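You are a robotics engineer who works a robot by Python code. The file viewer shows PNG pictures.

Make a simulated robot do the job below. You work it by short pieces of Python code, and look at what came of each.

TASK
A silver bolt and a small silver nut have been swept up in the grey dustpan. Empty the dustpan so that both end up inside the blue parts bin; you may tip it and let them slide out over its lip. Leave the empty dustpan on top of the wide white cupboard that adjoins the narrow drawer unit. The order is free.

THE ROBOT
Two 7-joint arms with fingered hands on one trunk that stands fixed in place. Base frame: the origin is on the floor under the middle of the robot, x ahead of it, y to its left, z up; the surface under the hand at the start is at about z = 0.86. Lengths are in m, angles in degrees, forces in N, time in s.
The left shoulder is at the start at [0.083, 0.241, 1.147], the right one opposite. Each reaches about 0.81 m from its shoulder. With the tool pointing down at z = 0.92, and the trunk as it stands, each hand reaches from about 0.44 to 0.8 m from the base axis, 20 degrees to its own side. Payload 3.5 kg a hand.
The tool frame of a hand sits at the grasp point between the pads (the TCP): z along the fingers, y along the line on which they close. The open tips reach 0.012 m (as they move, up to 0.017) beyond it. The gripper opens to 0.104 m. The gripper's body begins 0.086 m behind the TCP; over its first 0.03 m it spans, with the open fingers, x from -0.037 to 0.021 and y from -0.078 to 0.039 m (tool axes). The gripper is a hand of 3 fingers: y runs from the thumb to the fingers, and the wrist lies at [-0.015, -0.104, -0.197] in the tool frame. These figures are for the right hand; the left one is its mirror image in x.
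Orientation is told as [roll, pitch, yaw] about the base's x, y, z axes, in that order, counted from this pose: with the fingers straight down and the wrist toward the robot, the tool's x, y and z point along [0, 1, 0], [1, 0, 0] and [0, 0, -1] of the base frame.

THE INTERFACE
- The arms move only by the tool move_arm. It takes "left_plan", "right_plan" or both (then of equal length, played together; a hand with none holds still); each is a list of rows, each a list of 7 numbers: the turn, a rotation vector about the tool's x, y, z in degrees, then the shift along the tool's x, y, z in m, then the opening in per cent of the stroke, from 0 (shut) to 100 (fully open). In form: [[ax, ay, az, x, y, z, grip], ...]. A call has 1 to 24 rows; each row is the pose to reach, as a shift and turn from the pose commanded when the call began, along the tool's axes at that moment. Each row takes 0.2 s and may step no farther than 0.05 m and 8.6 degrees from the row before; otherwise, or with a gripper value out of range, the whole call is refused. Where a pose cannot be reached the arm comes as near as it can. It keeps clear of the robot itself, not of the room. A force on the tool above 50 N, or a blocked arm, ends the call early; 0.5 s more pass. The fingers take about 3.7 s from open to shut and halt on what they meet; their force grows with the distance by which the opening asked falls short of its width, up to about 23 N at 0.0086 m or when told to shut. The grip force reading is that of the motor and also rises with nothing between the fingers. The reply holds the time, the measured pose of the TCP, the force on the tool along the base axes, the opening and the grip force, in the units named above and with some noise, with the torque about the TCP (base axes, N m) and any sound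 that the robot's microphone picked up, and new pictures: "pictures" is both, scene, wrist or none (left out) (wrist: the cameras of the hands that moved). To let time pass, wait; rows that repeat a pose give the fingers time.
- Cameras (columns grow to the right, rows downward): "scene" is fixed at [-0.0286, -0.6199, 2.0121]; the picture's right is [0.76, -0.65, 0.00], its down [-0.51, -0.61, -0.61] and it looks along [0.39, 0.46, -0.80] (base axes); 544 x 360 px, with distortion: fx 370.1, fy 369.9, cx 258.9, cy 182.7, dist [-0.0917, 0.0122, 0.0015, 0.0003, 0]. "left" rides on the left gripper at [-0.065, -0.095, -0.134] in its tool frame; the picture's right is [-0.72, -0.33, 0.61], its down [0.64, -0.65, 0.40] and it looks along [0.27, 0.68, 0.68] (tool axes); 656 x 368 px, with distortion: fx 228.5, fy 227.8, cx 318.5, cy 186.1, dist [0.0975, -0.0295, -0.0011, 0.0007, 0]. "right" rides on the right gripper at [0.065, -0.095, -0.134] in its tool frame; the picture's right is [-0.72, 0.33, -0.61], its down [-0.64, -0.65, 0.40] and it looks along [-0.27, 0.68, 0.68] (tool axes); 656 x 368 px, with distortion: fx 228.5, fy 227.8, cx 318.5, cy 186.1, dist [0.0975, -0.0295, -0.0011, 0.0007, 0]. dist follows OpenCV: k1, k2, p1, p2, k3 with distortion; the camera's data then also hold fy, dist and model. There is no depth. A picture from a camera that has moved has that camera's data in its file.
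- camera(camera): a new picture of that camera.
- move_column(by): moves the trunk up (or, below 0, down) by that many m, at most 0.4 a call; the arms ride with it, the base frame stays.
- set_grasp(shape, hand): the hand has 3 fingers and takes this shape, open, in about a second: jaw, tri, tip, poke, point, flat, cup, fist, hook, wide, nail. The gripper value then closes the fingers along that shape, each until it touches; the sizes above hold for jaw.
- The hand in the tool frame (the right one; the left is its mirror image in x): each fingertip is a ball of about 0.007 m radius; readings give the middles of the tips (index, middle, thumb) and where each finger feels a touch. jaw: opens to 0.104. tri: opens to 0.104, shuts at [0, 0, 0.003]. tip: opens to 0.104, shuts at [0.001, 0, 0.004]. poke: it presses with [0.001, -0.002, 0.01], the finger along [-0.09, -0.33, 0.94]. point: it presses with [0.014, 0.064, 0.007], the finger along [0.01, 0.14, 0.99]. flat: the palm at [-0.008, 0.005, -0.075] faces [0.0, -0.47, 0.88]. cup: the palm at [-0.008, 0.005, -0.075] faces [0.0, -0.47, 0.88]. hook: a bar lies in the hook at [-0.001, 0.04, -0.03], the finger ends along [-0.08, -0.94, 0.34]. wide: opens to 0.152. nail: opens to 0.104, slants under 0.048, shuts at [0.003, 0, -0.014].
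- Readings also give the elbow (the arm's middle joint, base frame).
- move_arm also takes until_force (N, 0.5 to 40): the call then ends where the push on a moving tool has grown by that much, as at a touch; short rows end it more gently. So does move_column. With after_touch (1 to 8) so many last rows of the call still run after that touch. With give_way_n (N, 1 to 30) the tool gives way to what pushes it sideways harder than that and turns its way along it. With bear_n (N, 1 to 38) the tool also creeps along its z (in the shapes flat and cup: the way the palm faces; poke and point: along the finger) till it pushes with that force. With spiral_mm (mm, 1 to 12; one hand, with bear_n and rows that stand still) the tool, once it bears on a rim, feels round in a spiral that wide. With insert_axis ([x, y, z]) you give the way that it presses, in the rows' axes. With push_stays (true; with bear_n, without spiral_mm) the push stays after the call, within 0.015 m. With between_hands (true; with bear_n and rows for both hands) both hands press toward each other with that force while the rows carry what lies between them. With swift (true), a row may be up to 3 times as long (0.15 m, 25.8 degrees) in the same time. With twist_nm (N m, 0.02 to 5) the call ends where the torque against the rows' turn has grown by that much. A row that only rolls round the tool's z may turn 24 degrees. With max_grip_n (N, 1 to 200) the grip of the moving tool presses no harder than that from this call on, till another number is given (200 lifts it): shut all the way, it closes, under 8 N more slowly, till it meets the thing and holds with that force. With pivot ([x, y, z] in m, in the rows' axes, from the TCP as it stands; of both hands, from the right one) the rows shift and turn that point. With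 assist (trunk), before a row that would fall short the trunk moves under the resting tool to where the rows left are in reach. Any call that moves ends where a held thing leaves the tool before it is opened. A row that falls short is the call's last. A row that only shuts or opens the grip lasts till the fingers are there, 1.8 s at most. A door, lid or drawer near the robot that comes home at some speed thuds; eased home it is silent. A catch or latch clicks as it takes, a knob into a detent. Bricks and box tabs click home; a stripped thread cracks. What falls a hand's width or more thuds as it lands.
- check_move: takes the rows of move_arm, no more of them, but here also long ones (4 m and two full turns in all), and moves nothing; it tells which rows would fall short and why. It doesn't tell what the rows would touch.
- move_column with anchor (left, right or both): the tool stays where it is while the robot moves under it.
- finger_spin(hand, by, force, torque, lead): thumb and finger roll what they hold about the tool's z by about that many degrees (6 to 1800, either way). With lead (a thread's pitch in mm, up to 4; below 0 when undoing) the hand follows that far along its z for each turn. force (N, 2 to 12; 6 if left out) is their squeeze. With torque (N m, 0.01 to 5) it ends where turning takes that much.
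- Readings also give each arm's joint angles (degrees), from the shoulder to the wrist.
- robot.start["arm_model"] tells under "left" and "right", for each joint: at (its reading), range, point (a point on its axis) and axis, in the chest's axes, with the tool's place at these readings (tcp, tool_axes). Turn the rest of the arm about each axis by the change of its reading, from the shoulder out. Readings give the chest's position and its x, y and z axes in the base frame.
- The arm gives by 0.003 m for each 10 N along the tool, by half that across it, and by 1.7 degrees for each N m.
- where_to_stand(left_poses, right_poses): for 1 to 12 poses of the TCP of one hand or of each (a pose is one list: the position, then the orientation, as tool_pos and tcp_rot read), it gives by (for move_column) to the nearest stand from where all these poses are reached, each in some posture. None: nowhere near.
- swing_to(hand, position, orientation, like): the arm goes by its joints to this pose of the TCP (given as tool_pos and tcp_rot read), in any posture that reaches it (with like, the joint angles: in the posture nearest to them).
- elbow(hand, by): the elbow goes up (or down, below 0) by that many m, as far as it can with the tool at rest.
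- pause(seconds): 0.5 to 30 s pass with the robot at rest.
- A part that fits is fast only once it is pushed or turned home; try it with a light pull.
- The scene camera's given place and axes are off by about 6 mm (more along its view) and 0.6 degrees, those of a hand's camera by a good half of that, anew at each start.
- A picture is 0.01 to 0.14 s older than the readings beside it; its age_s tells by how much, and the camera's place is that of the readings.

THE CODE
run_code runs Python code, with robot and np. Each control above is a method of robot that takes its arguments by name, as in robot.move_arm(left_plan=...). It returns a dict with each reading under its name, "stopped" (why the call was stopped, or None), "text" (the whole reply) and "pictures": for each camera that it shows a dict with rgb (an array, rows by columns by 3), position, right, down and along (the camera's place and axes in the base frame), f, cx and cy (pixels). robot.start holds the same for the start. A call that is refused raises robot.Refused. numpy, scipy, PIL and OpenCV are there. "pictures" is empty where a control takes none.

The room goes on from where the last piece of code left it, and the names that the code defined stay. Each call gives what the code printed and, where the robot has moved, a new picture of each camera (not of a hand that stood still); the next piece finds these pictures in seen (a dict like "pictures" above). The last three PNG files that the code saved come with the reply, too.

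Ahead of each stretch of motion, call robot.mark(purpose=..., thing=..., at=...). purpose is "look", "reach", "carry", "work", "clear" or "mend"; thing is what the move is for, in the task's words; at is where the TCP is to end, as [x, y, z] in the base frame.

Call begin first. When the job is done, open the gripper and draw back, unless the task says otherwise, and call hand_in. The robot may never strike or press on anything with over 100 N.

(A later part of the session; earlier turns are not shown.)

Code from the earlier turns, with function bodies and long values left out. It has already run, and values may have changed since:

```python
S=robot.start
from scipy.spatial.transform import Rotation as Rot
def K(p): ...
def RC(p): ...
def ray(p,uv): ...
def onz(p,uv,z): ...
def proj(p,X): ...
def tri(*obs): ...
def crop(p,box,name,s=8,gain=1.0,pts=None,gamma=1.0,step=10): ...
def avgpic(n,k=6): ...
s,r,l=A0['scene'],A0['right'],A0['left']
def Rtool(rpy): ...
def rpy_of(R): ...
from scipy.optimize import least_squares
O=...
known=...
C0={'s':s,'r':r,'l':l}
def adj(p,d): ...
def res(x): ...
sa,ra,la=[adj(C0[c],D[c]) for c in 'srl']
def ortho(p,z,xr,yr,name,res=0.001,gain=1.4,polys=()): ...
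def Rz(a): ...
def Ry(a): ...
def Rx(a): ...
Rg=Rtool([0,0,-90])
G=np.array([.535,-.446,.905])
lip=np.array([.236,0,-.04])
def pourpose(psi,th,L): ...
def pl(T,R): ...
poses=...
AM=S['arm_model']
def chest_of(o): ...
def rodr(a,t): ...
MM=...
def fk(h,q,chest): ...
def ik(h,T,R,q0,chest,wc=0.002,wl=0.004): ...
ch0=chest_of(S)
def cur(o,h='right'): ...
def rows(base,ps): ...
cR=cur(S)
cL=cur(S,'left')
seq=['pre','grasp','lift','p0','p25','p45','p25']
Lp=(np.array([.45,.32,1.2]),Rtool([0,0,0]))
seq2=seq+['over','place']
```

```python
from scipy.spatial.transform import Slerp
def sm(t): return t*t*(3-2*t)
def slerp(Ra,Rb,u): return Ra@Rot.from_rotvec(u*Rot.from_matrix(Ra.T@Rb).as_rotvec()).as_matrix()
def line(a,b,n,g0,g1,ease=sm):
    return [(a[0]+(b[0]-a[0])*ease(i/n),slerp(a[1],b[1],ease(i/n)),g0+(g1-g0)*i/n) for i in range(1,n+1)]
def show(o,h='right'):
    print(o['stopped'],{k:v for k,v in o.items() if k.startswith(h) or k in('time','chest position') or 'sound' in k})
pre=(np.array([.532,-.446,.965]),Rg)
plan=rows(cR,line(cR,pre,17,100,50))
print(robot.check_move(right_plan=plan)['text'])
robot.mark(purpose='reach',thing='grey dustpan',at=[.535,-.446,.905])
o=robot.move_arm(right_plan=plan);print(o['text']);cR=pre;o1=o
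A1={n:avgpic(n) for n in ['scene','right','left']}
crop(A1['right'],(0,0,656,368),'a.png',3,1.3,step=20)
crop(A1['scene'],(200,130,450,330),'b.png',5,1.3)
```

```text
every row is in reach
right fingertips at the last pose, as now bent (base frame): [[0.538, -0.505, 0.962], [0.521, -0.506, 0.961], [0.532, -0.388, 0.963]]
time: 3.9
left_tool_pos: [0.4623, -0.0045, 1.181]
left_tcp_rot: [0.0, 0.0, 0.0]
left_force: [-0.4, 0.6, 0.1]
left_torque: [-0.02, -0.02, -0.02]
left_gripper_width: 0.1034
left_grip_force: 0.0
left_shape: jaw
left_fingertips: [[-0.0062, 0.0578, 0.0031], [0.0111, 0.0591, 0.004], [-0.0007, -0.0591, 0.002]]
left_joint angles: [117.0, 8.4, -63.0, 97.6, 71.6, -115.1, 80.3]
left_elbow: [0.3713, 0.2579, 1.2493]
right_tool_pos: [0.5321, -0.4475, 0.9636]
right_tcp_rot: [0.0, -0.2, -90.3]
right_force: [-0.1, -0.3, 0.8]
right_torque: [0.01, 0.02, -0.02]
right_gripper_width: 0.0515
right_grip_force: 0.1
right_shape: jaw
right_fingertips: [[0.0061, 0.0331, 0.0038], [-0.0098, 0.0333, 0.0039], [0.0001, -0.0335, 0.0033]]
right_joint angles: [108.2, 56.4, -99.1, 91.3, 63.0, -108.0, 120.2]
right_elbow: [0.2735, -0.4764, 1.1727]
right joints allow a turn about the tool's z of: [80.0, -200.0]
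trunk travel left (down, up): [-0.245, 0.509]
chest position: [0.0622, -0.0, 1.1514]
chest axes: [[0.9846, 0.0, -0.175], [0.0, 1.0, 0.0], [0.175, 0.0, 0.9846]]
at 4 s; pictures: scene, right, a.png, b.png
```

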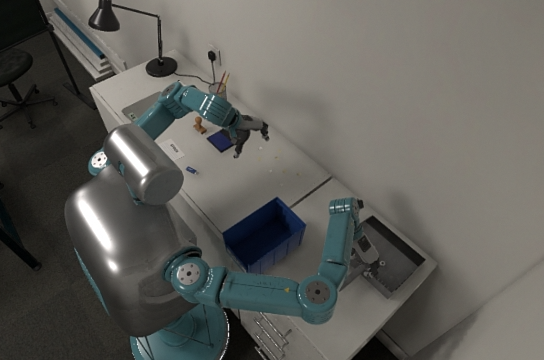

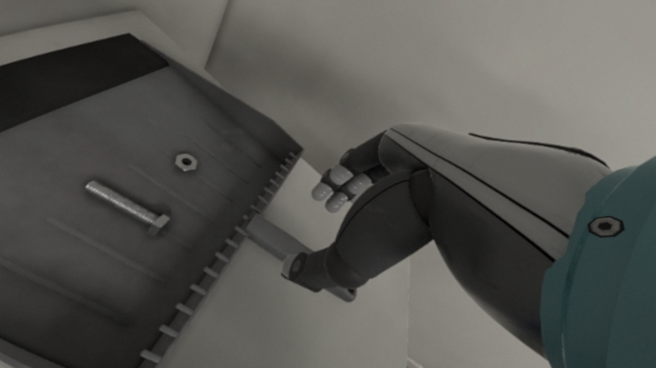

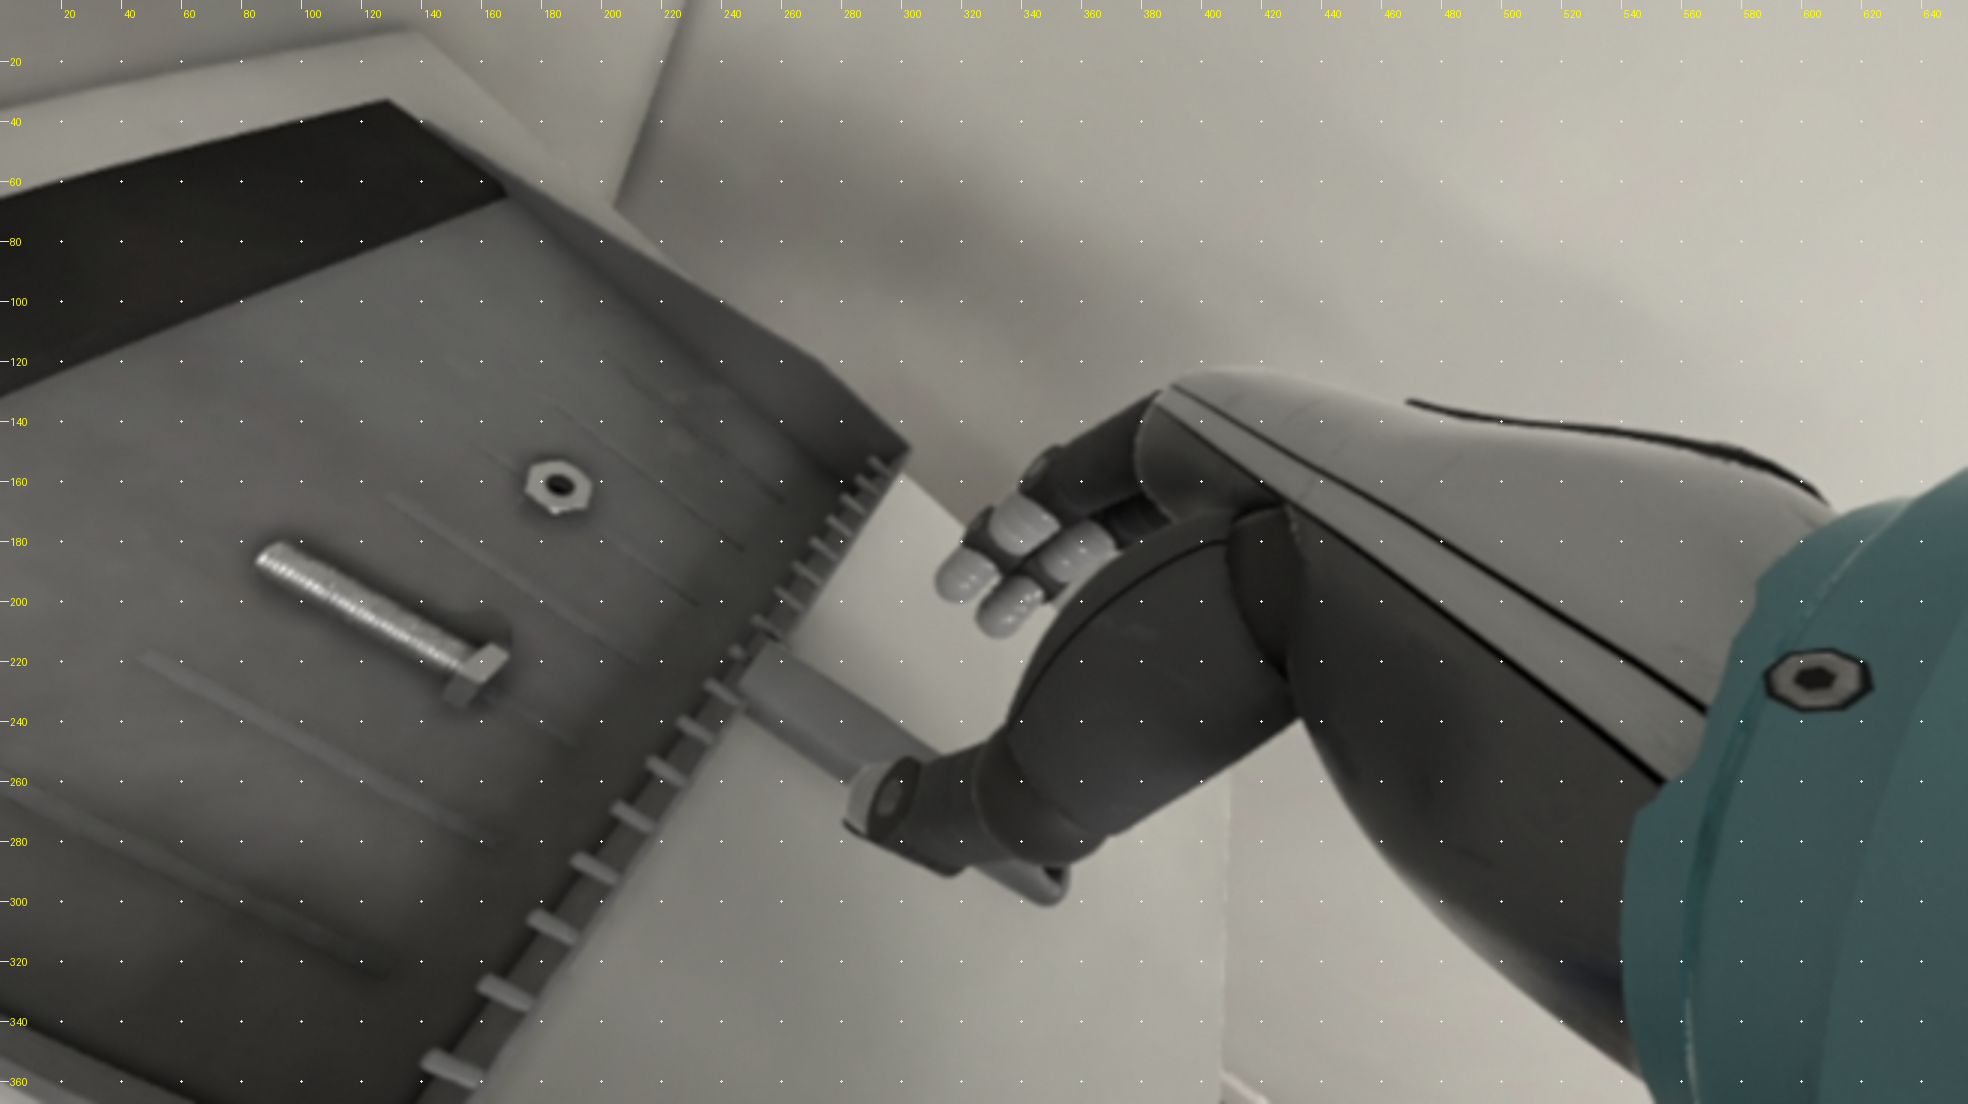

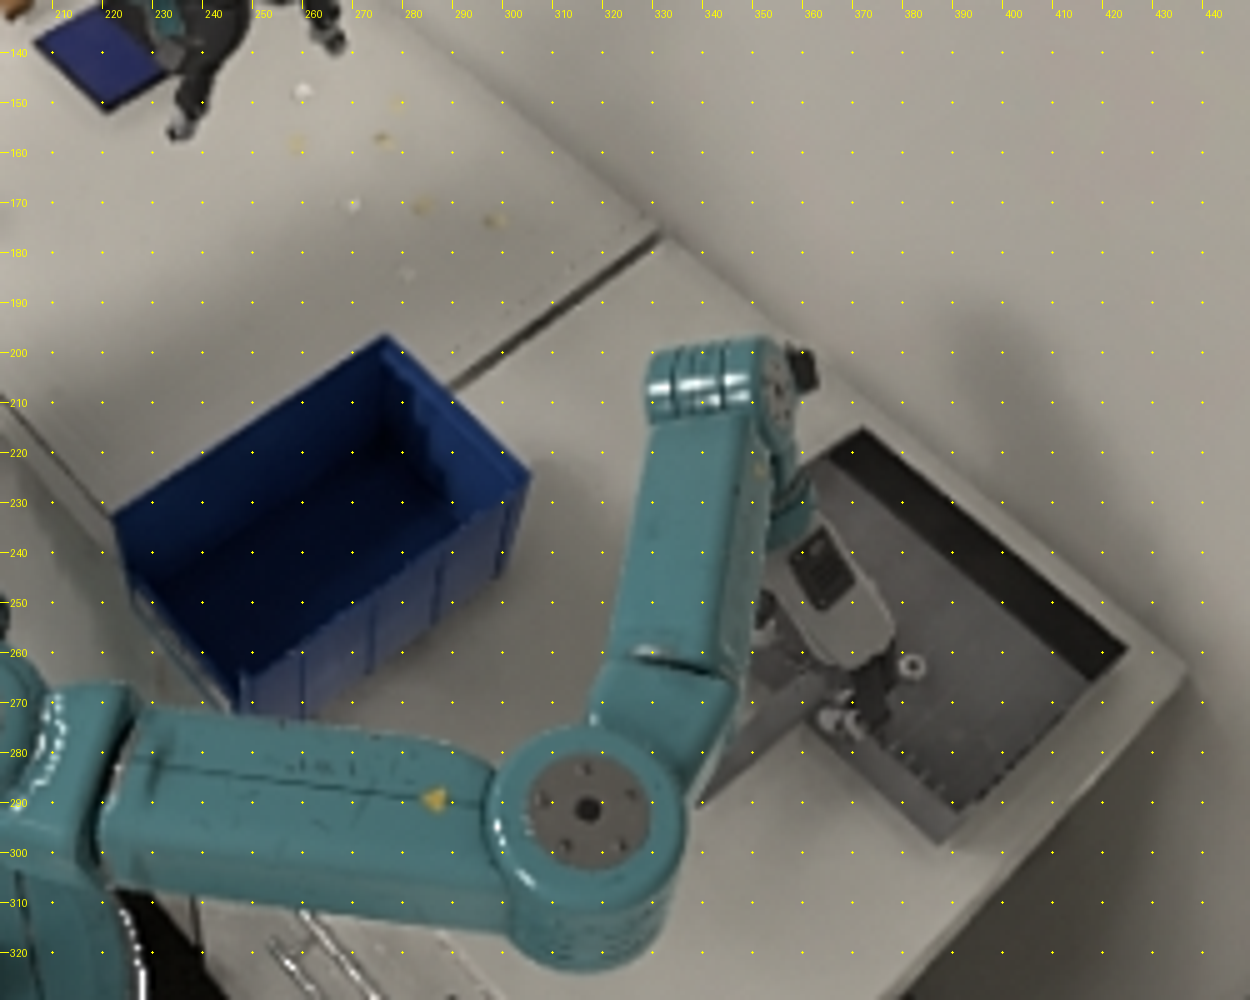

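```python
r1=A1['right']
O['nut']['r1']=(186,161.3);O['lipR']['r1']=(129,32.3);O['hole']['r1']=(350.5,291);O['unitBackR']['r1']=(139,9.5)
O['backTopR']={'s':(391.3,292.6),'r1':(303.8,149)}
O['sc5']['s']=(270,170.3);O['sc6']['s']=(283.8,171);O['sc7']['s']=(298.5,173.7);O['sc8']['s']=(281,184.2);O['gap']['s']=(332,176)
O['binFL']['s']=(276.5,196);O['binFR']['s']=(305.8,224.8)
for k in ['pad1','pad2','hend','hroot']: O.pop(k,None)
C0['r1']=r1;names=list(O)
X0=np.array([tri(*[(C0[c],uv) for c,uv in O[n].items()])[0] for n in names])
def cams(x):
    D={c:x[i*6:i*6+6] for i,c in enumerate('srl')};C={c:adj(C0[c],D[c[0]]) for c in C0};return D,C
def res(x):
    D,C=cams(x);X=dict(zip(names,x[18:].reshape(-1,3)))
    e=[]
    for n in names:
        for c,uv in O[n].items(): e+=list((proj(C[c],X[n])[0]-uv)/(.6 if n not in('hole','binFL','binFR','unitBackR') else 1.5))
    for c,P,uv in known: e+=list((proj(C[c],P)[0]-uv)/(0.8 if c=='s' else 2.))
    for c in D:
        k=1 if c=='s' else .6
        e+=list(D[c][:3]/(.005*k))+list(D[c][3:]/np.radians(.45*k))
    e+=[(X['lipL'][2]-X['lipR'][2])/.001,(X['backTopL'][2]-X['backTopR'][2])/.001,(X['lipL'][2]-X['backBotL'][2])/.002,(X['unitBackR'][2]-X['lipR'][2])/.002]
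    for i in range(2,9): e.append((X[f'sc{i}'][2]-X['sc4'][2])/.002)
    return np.array(e)
sol=least_squares(res,np.r_[np.zeros(18),X0.ravel()],x_scale=.01)
D,C=cams(sol.x);print(sol.cost)
for c in D: print(c,D[c][:3].round(4),np.degrees(D[c][3:]).round(2))
XX=dict(zip(names,sol.x[18:].reshape(-1,3)))
for n in names: print(n,XX[n].round(4),{c:(proj(C[c],XX[n])[0]-uv).round(1).tolist() for c,uv in O[n].items()})
crop(r1,(225,185,370,315),'a.png',9,1.5)
crop(r,(240,228,295,300),'b.png',14,1.5,step=5)
crop(s,(328,255,375,298),'c.png',20,1.5,step=5)
```

```text
10.047371571722149
s [ 0.0024  0.0009 -0.0016] [ 0.42 -0.1  -0.2 ]
r [-0.001   0.0021  0.0019] [-0.38  0.29  0.11]
l [-0.0011  0.0036 -0.0014] [-0.17  0.12 -0.14]
lipL [ 0.7702 -0.3279  0.8654] {'s': [-0.0, 0.0], 'r': [-0.0, -0.0], 'l': [-0.0, -0.0]}
lipR [ 0.7693 -0.5674  0.8654] {'s': [-0.2, 0.1], 'r': [-0.1, 0.4], 'r1': [-0.1, -0.1]}
backTopL [ 0.5587 -0.3289  0.9116] {'s': [0.0, 0.1], 'r': [-0.1, -0.0], 'l': [-0.0, -0.1]}
backBotL [ 0.5571 -0.3275  0.8655] {'s': [0.0, 0.1], 'r': [0.0, -0.0], 'l': [0.0, 0.0]}
nut [ 0.6392 -0.4781  0.8759] {'s': [0.3, -0.1], 'r': [0.2, -0.0], 'l': [-0.0, -0.1], 'r1': [-0.0, 0.2]}
bolttip [ 0.6689 -0.4163  0.8739] {'s': [-0.2, 0.1], 'r': [0.1, 0.1], 'l': [-0.1, -0.1]}
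hole [ 0.4457 -0.4476  0.9198] {'s': [-0.1, 0.3], 'r': [-0.6, -0.4], 'r1': [0.2, -0.2]}
unitBackR [ 0.7901 -0.6042  0.8653] {'s': [0.0, -0.4], 'r': [-0.4, 0.9], 'r1': [-0.0, -0.2]}
sc1 [0.6645 0.1913 0.8732] {'s': [-0.2, 0.0], 'r': [0.1, -0.0]}
sc2 [0.6263 0.1525 0.8661] {'s': [-0.0, 0.2], 'r': [-0.1, 0.1], 'l': [-0.2, -0.2]}
sc3 [0.7209 0.1329 0.866 ] {'s': [-0.0, -0.1], 'r': [0.0, -0.0], 'l': [0.1, 0.0]}
sc4 [0.6854 0.1089 0.866 ] {'s': [0.5, 0.1], 'r': [-0.0, 0.0], 'l': [-0.1, 0.2]}
sc5 [0.6179 0.0769 0.8658] {'r': [0.2, -0.2], 'l': [0.1, -0.0], 's': [-0.7, 0.1]}
sc6 [0.6622 0.0389 0.8657] {'r': [-0.1, 0.0], 'l': [0.2, -0.1], 's': [-0.0, -0.5]}
sc7 [ 0.6956 -0.0117  0.8663] {'r': [0.2, -0.1], 'l': [0.1, 0.3], 's': [0.0, 0.0]}
sc8 [ 0.6063 -0.0025  0.8659] {'r': [0.3, 0.1], 'l': [0.0, 0.1], 's': [-0.6, -0.4]}
gap [ 0.7933 -0.1058  0.8641] {'r': [-0.3, -0.0], 'l': [0.1, -0.1], 's': [0.4, -0.2]}
binFL [ 0.4921 -0.1006  0.99  ] {'s': [0.1, 0.1], 'r': [0.1, -0.2], 'l': [0.1, 0.2]}
binFR [ 0.4883 -0.2451  0.9898] {'r': [0.2, 0.1], 'l': [-0.0, 0.0], 's': [-0.2, -0.2]}
backTopR [ 0.5594 -0.5667  0.9116] {'s': [0.2, -0.1], 'r1': [0.0, 0.1]}
at 4 s; pictures: a.png, b.png, c.png
```

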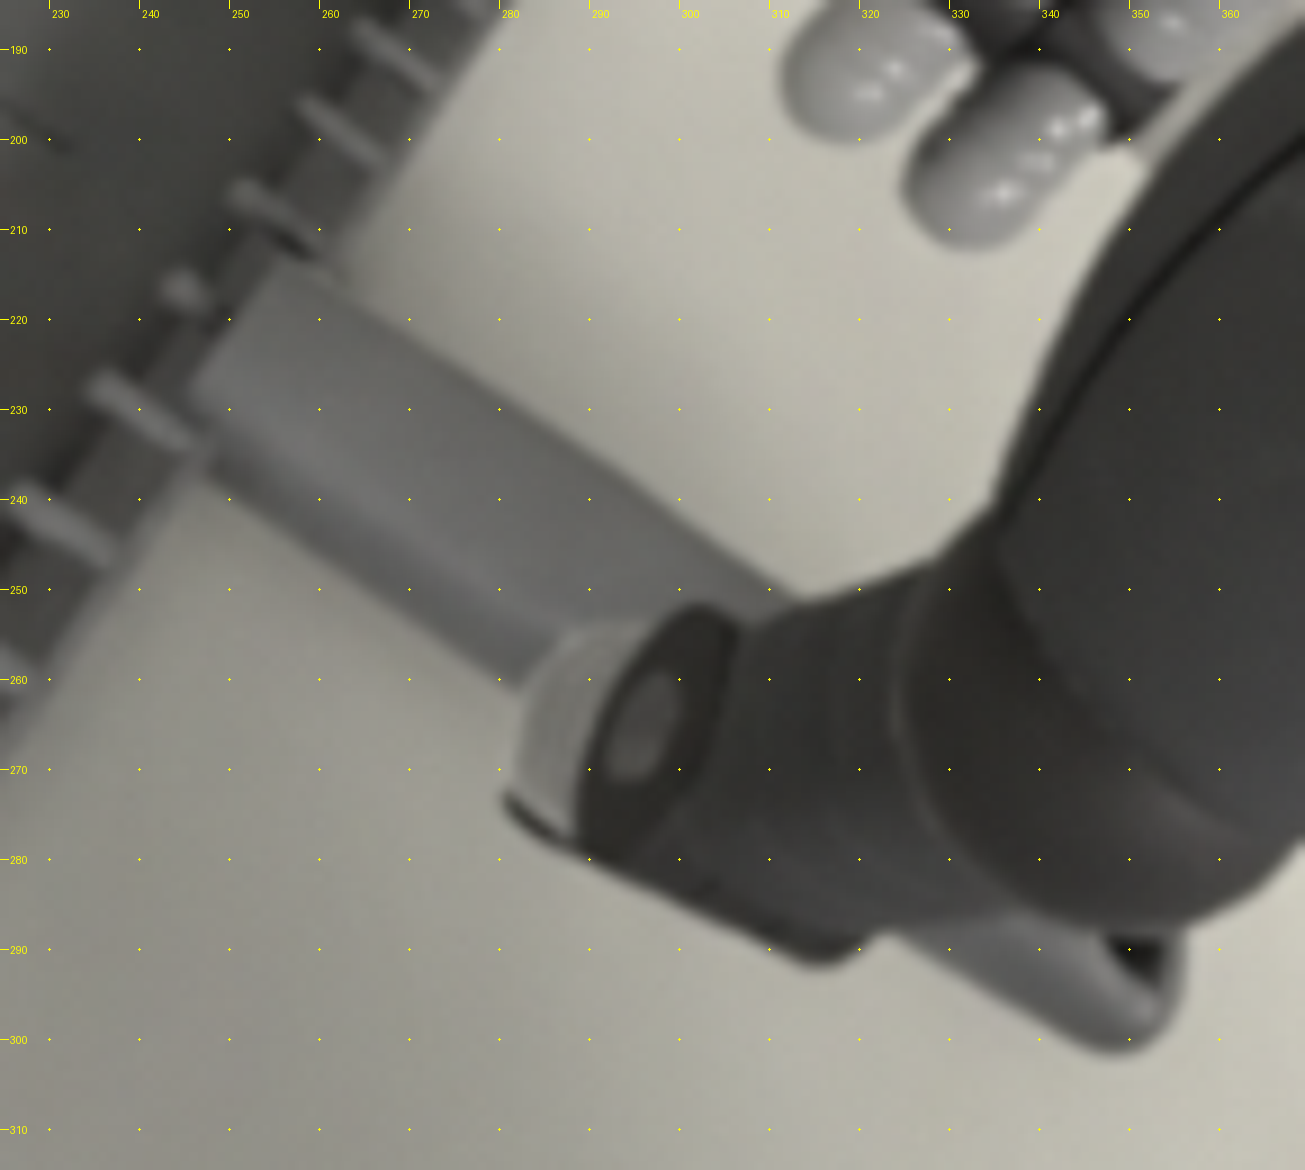

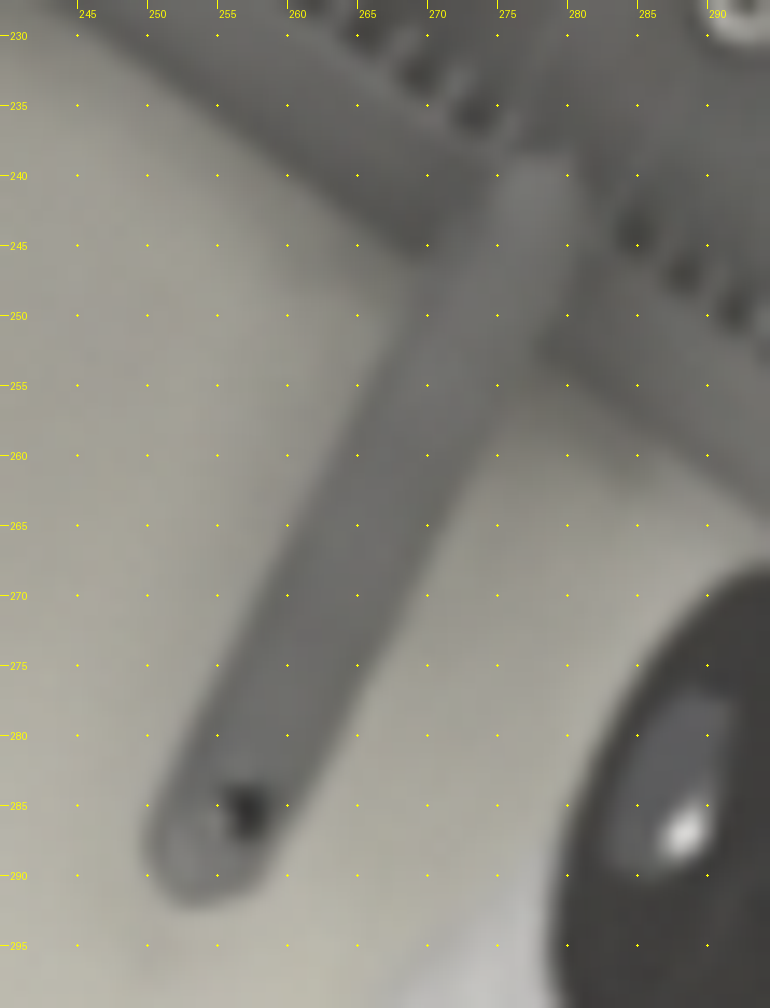

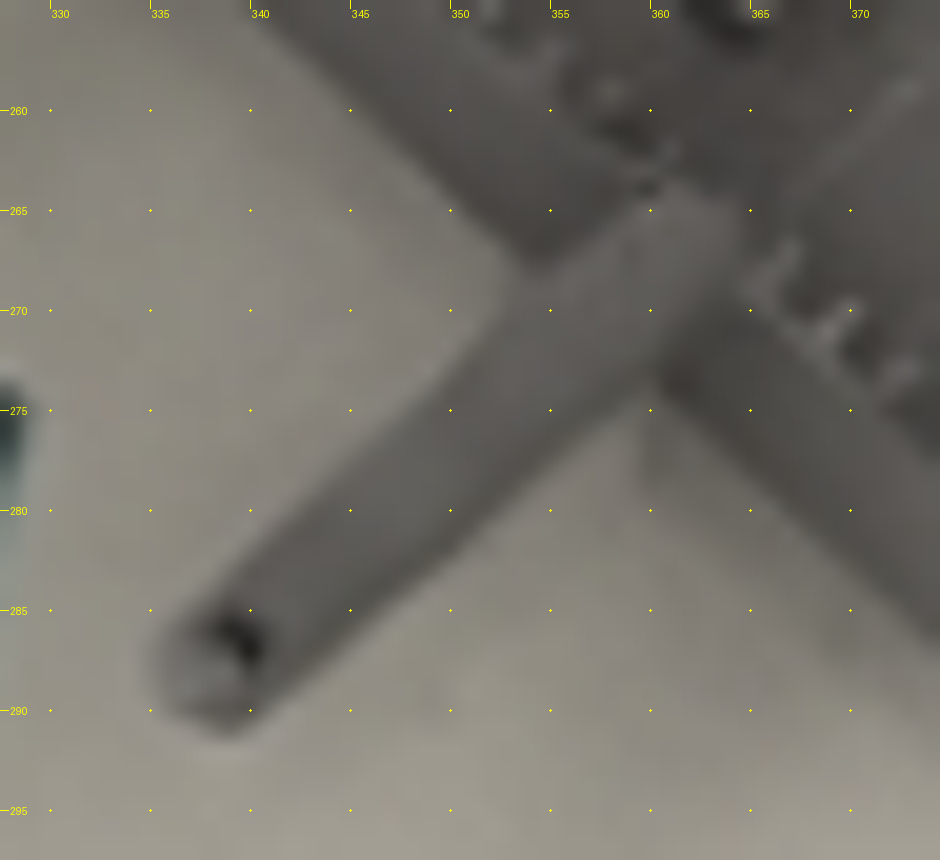

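```python
def ony(p,uv,y):
    o,d=ray(p,uv); return o+d*(y-o[1])/d[1], np.degrees(np.arctan2(d[1],-d[2]))
yc=-.4477
for c,pts in {'r1':[(263,217.5),(290,234.5),(312,250),(249,238.5),(265,249.7),(281,260.5),(326,290),(343,300.3),(255.5,213),(245.5,227.5)],'r':[(267.5,250),(260,266),(251.5,282.5),(276.5,255),(270,268),(263,281.5)]}.items():
    for uv in pts:
        X,a=ony(C[c],uv,yc);print(c,uv,X.round(4),round(a,1))
for uv in [(350,273.3),(345,277.7),(340,282.2),(358,275.3),(350,282.3),(343,288.3)]: print(onz(C['s'],uv,.908).round(4))
for uv in [(255.5,213),(245.5,227.5)]: print(onz(C['r1'],uv,.912).round(4))
```

```text
r1 (263, 217.5) [ 0.5598 -0.4477  0.9289] -30.3
r1 (290, 234.5) [ 0.5336 -0.4477  0.9331] -30.9
r1 (312, 250) [ 0.5097 -0.4477  0.9349] -31.2
r1 (249, 238.5) [ 0.5501 -0.4477  0.883 ] -24.6
r1 (265, 249.7) [ 0.5306 -0.4477  0.883 ] -24.6
r1 (281, 260.5) [ 0.5107 -0.4477  0.884 ] -24.7
r1 (326, 290) [ 0.4524 -0.4477  0.8898] -25.3
r1 (343, 300.3) [ 0.431  -0.4477  0.894 ] -25.8
r1 (255.5, 213) [ 0.5667 -0.4477  0.9276] -30.1
r1 (245.5, 227.5) [ 0.5613 -0.4477  0.8971] -26.1
r (267.5, 250) [ 0.5451 -0.4477  0.868 ] -17.6
r (260, 266) [ 0.4979 -0.4477  0.8787] -18.0
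r (251.5, 282.5) [ 0.4564 -0.4477  0.8835] -18.1
r (276.5, 255) [ 0.5126 -0.4477  0.9445] -20.3
r (270, 268) [ 0.4803 -0.4477  0.9462] -20.3
r (263, 281.5) [ 0.4502 -0.4477  0.9464] -20.3
[ 0.5109 -0.4375  0.908 ]
[ 0.4875 -0.4372  0.908 ]
[ 0.4641 -0.437   0.908 ]
[ 0.5253 -0.459   0.908 ]
[ 0.488 -0.458  0.908]
[ 0.4564 -0.457   0.908 ]
[ 0.564  -0.4567  0.912 ]
[ 0.5639 -0.4404  0.912 ]
at 4 s; pictures: none, as the robot has not moved
```

```python
def toolfromcam(p,h='right'):
    p0=S['pictures'][h];T0,Rt0=cur(S,h);Rc=Rt0.T@RC(p0);tc=Rt0.T@(p0['position']-T0)
    Rt=RC(p)@Rc.T;return p['position']-Rt@tc,Rt
m=toolfromcam(r1);print(m[0],rpy_of(m[1]))
cR=(np.array([.5321,-.4472,.9638]),Rtool([0,-.1,-90.2]))
Gp=(np.array([.537,-.4477,.9115]),Rg)
plan=rows(cR,line(cR,Gp,6,50,40)+[(*Gp,0)]*3)
o=robot.move_arm(right_plan=plan);print(o['text']);cR=Gp
A2={n:avgpic(n) for n in ['scene','right','left']}
crop(A2['right'],(0,0,656,368),'a.png',3,1.3,step=20)
crop(A2['right'],(240,165,370,290),'b.png',8,1.5)
```

```text
[ 0.53188951 -0.44875538  0.9628383 ] [ 6.92485784e-02 -8.39918715e-02 -9.02402133e+01]
time: 7.5
left_tool_pos: [0.4624, -0.0045, 1.181]
left_tcp_rot: [0.0, 0.0, 0.0]
left_force: [0.0, -0.8, -0.2]
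left_mean force: [0.07, -0.24, -0.06]
left_torque: [0.03, 0.02, -0.01]
left_gripper_width: 0.1034
left_grip_force: 0.0
left_shape: jaw
left_fingertips: [[-0.0062, 0.0578, 0.0031], [0.0111, 0.0591, 0.004], [-0.0007, -0.0591, 0.002]]
left_joint angles: [117.2, 8.3, -62.9, 97.6, 71.7, -115.2, 80.3]
left_elbow: [0.3671, 0.2608, 1.2492]
right_tool_pos: [0.5369, -0.4468, 0.9132]
right_tcp_rot: [-0.1, -0.2, -89.7]
right_force: [0.4, -0.1, -1.1]
right_mean force: [-0.26, 0.35, 0.0]
right_torque: [-0.01, 0.0, 0.03]
right_gripper_width: 0.0161
right_grip_force: 22.7
right_shape: jaw
right_fingertips: [[0.0056, 0.0144, 0.0045], [-0.0108, 0.0162, 0.005], [0.0001, -0.0175, 0.0031]]
right_touch: [[0.006, 0.0097, 0.0035], [-0.0106, 0.01, 0.0042], [-0.0008, -0.0127, 0.0029]]
right_joint angles: [103.7, 55.4, -102.2, 89.8, 61.2, -101.7, 123.1]
right_elbow: [0.28, -0.4763, 1.1517]
right joints allow a turn about the tool's z of: [80.0, -190.0]
trunk travel left (down, up): [-0.245, 0.509]
chest position: [0.0627, -0.0004, 1.1506]
chest axes: [[0.9844, 0.0, -0.176], [0.0, 1.0, 0.0], [0.176, 0.0, 0.9844]]
at 7 s; pictures: scene, right, a.png, b.png
```

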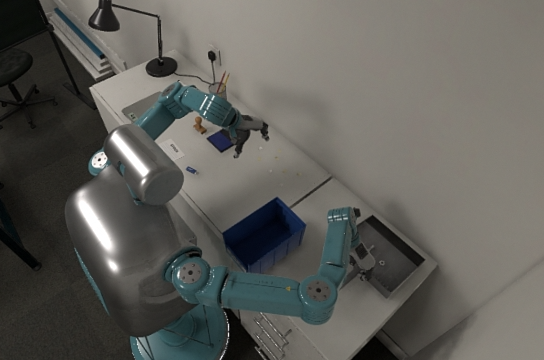

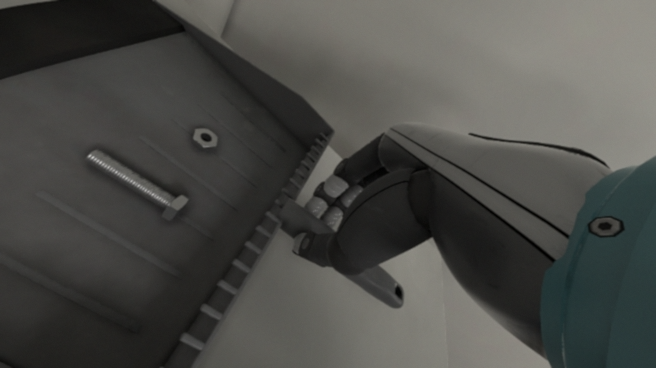

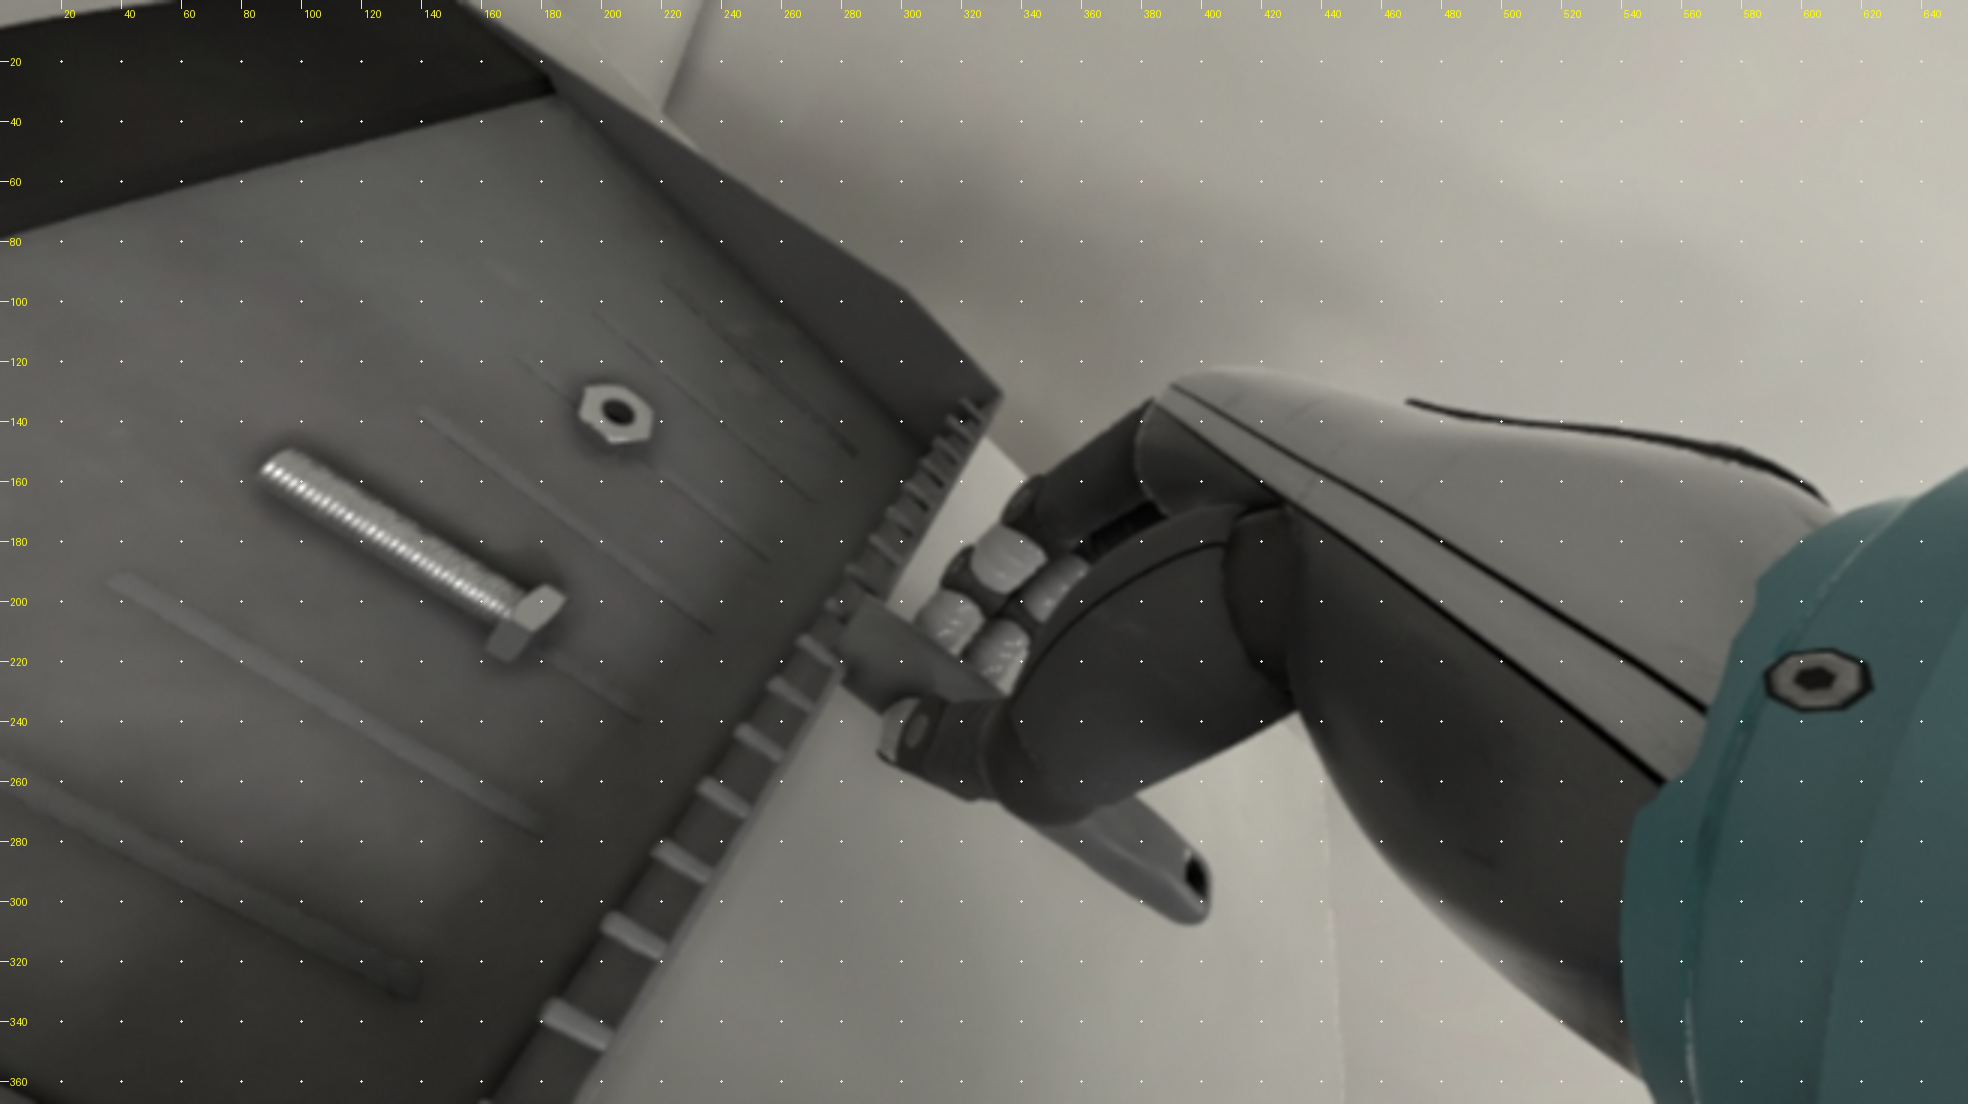

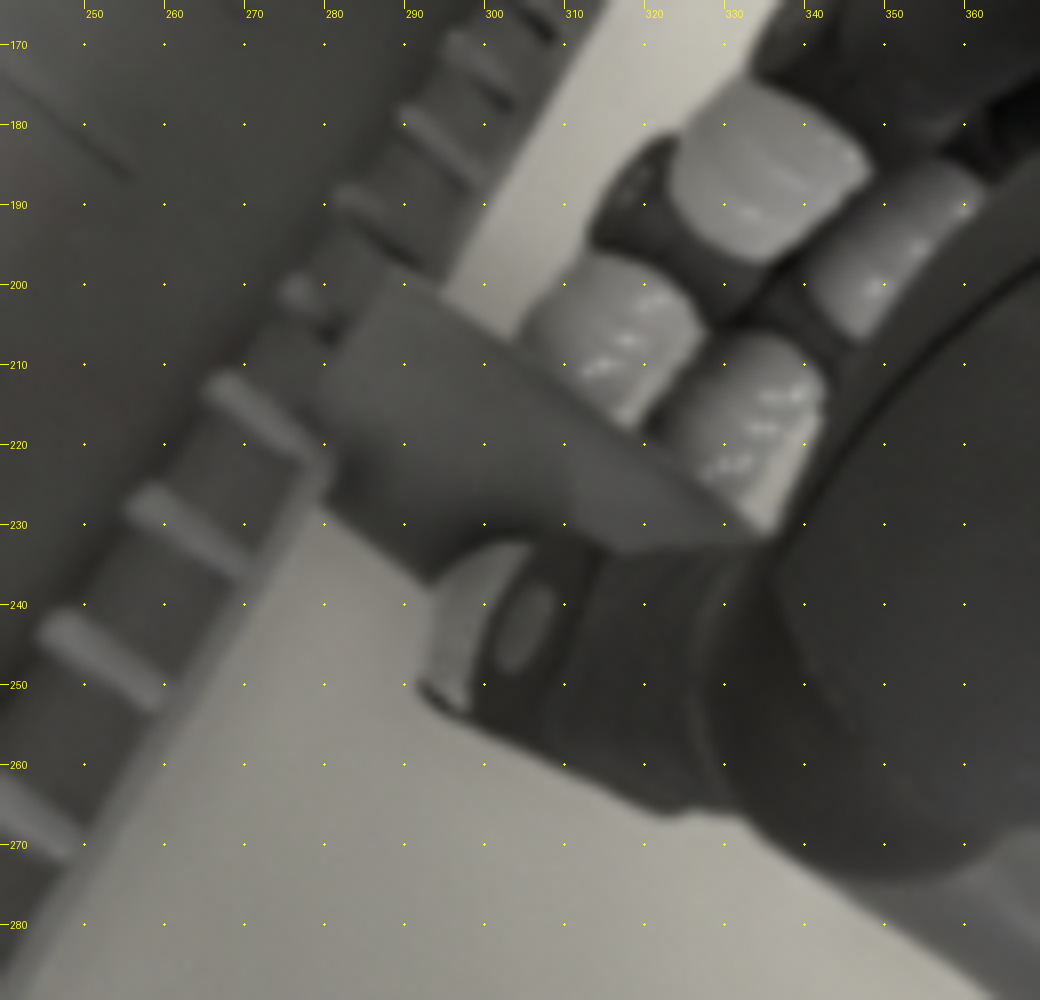

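```python
robot.mark(purpose='carry',thing='grey dustpan',at=[.38,-.44,1.06])
L1=(np.array([.531,-.4477,.9465]),Ry(-4)@Rg)
o=robot.move_arm(right_plan=rows(cR,line(cR,L1,6,0,0)));show(o);cR=L1
A3={n:avgpic(n,3) for n in ['scene','right','left']}
crop(A3['right'],(0,0,656,368),'a.png',3,1.3,step=20)
crop(A3['left'],(440,0,656,130),'b.png',6,1.5)
```

```text
None {'time': 8.9, 'right_tool_pos': [0.5289, -0.4484, 0.9473], 'right_tcp_rot': [3.8, 0.0, -89.9], 'right_force': [0.1, -0.4, -2.9], 'right_torque': [-0.03, 0.08, 0.02], 'right_gripper_width': 0.0158, 'right_grip_force': 23.4, 'right_shape': 'jaw', 'right_fingertips': [[0.0056, 0.0144, 0.0045], [-0.0111, 0.013, 0.0036], [0.0012, -0.0169, 0.0037]], 'right_touch': [[0.0059, 0.0101, 0.0037], [-0.0112, 0.0099, 0.0039], [0.0003, -0.0122, 0.0029]], 'right_joint angles': [106.8, 59.2, -99.7, 96.0, 60.8, -104.7, 124.5], 'right_elbow': [0.2591, -0.4847, 1.1633], "right joints allow a turn about the tool's z of": [80.0, -220.0], 'chest position': [0.0627, -0.0006, 1.1506]}
at 9 s; pictures: scene, right, a.png, b.png
```

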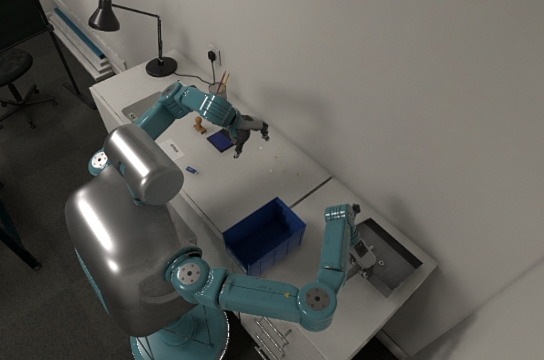

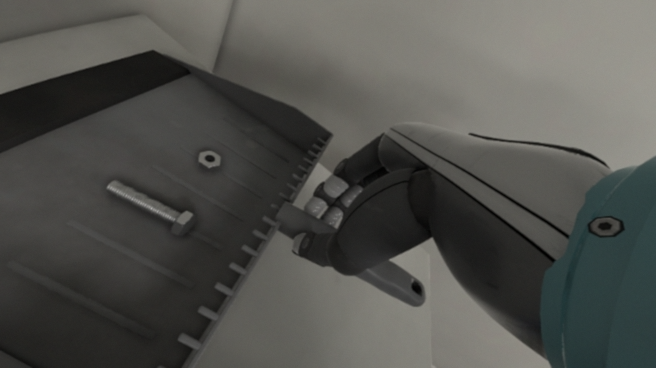

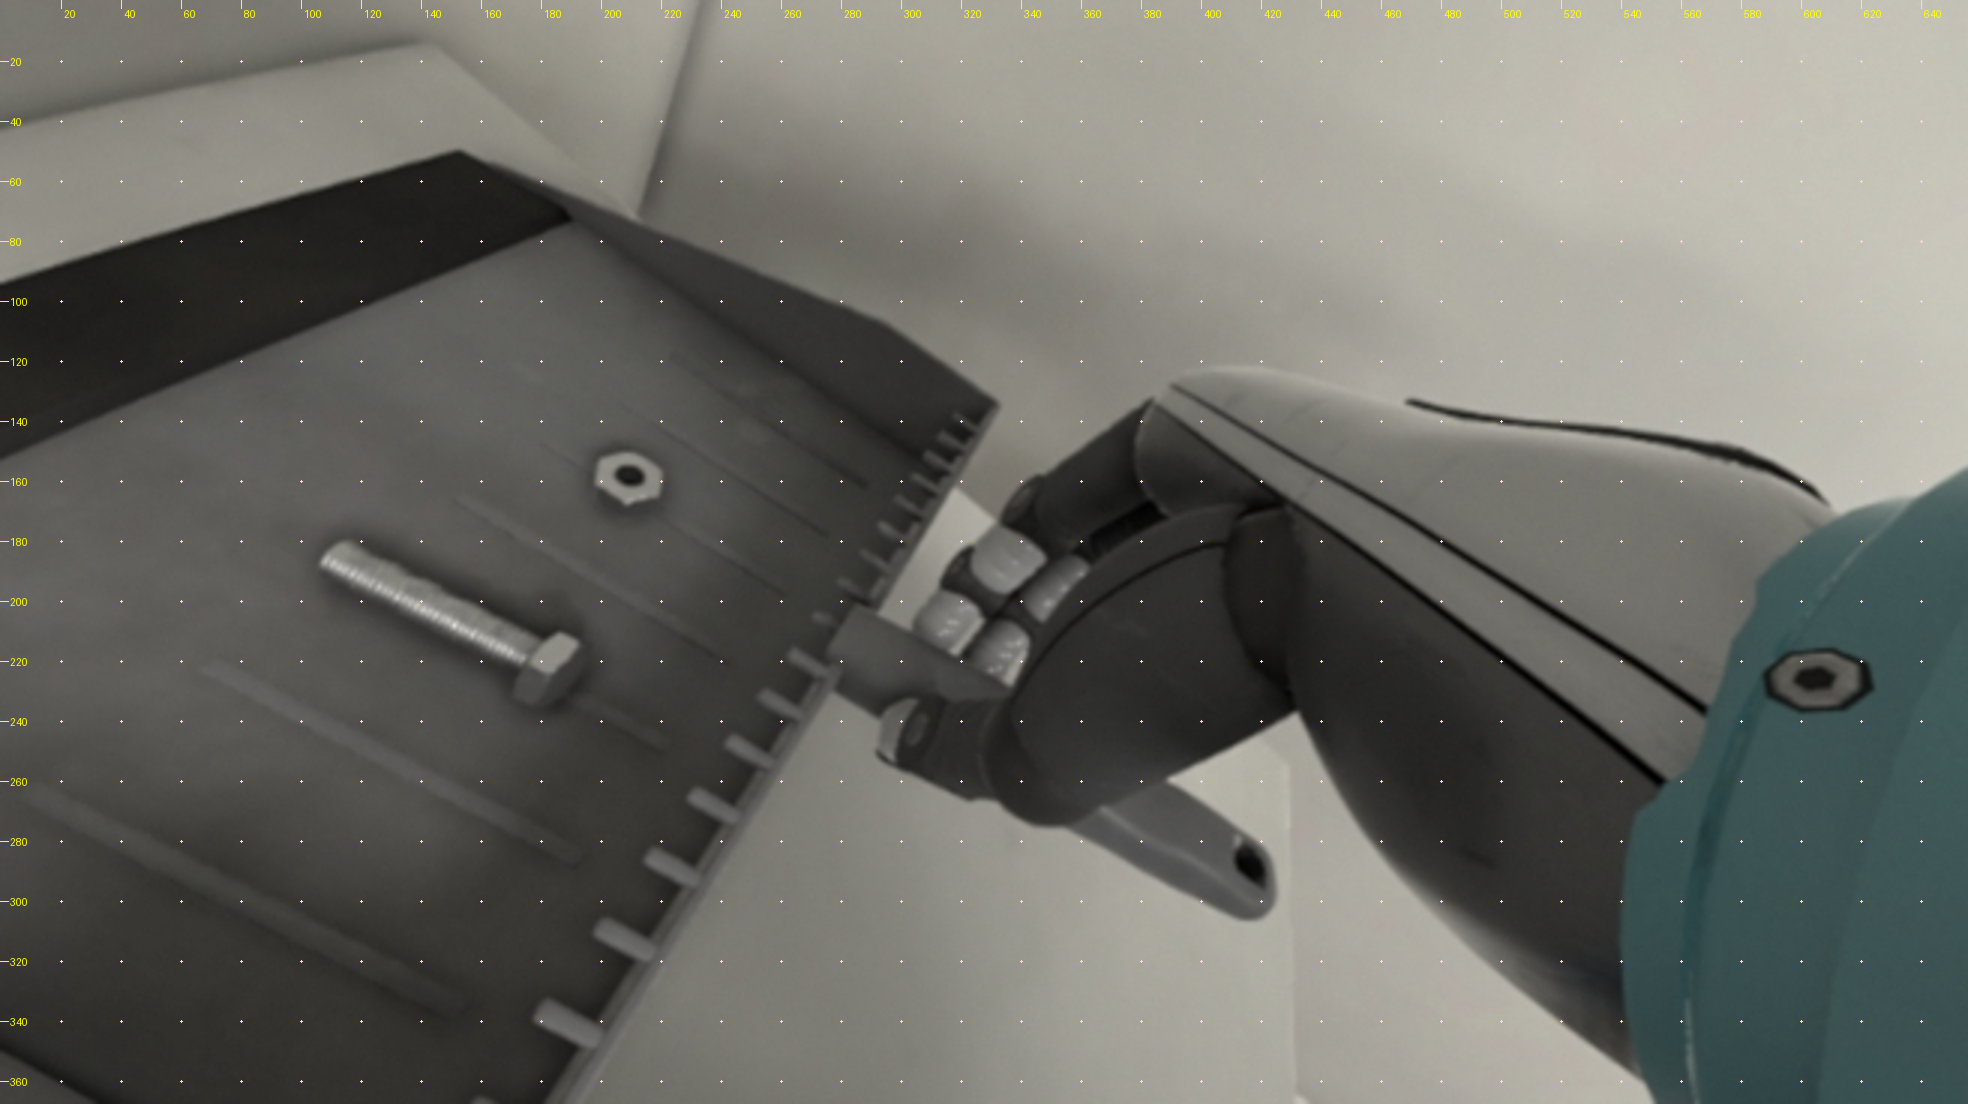

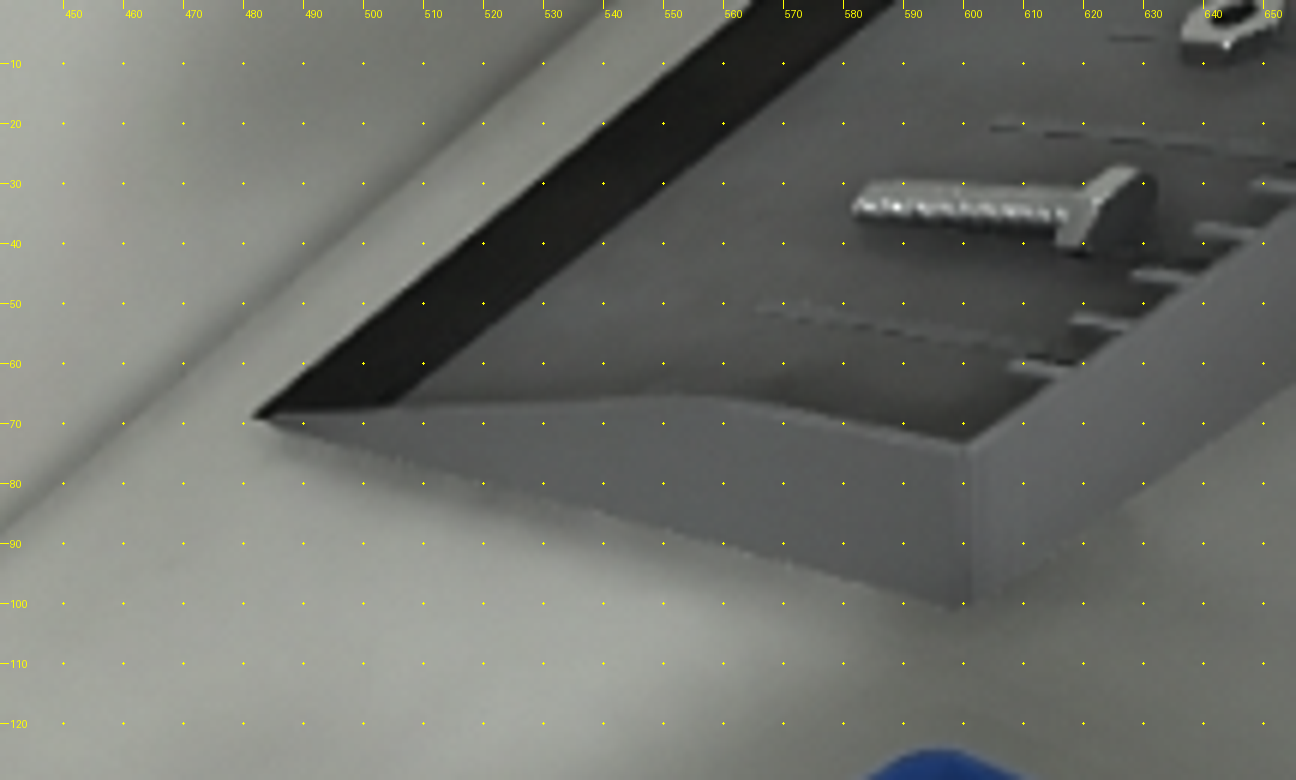

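```python
c=robot.camera(camera='right');print([k for k in c])
F=[];Tq=[]
for i in range(4):
    o=robot.pause(seconds=0.5);F.append(o['right_mean force']);Tq.append(o['right_torque'])
print(F,Tq,np.mean(F,0),np.mean(Tq,0));print(o['text'])
```

```text
['stopped', 'text', 'taken', 'pictures']
[[0.06, 0.0, -2.17], [-0.12, 0.02, -1.96], [0.27, 0.23, -2.41], [0.17, 0.18, -2.13]] [[-0.02, 0.13, -0.02], [-0.05, 0.09, -0.03], [-0.07, 0.1, -0.01], [-0.07, 0.08, 0.01]] [ 0.095   0.1075 -2.1675] [-0.0525  0.1    -0.0125]
time: 10.9
left_tool_pos: [0.4625, -0.0045, 1.1809]
left_tcp_rot: [0.0, 0.0, 0.0]
left_force: [0.3, -0.1, 0.4]
left_mean force: [-0.24, -0.27, -0.41]
left_torque: [0.0, 0.0, 0.01]
left_gripper_width: 0.1034
left_grip_force: 0.2
left_shape: jaw
left_fingertips: [[-0.0062, 0.0578, 0.0031], [0.0111, 0.0591, 0.004], [-0.0007, -0.0591, 0.002]]
left_joint angles: [117.1, 8.3, -62.9, 97.6, 71.7, -115.2, 80.3]
left_elbow: [0.3671, 0.2608, 1.2492]
right_tool_pos: [0.5306, -0.4474, 0.9483]
right_tcp_rot: [4.2, 0.1, -90.0]
right_force: [-1.0, -0.8, -2.2]
right_mean force: [0.17, 0.18, -2.13]
right_torque: [-0.07, 0.08, 0.01]
right_gripper_width: 0.0158
right_grip_force: 22.4
right_shape: jaw
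right_fingertips: [[0.0056, 0.0144, 0.0045], [-0.0111, 0.013, 0.0036], [0.0012, -0.0169, 0.0037]]
right_touch: [[0.0068, 0.01, 0.0033], [-0.011, 0.0092, 0.004], [-0.0002, -0.0127, 0.003]]
right_joint angles: [106.8, 59.3, -99.6, 96.2, 60.6, -104.5, 124.9]
right_elbow: [0.2591, -0.4847, 1.1633]
trunk travel left (down, up): [-0.245, 0.509]
chest position: [0.0628, -0.0005, 1.1506]
chest axes: [[0.9844, 0.0, -0.1761], [0.0, 1.0, 0.0001], [0.1761, -0.0001, 0.9844]]
at 11 s; pictures: scene
```

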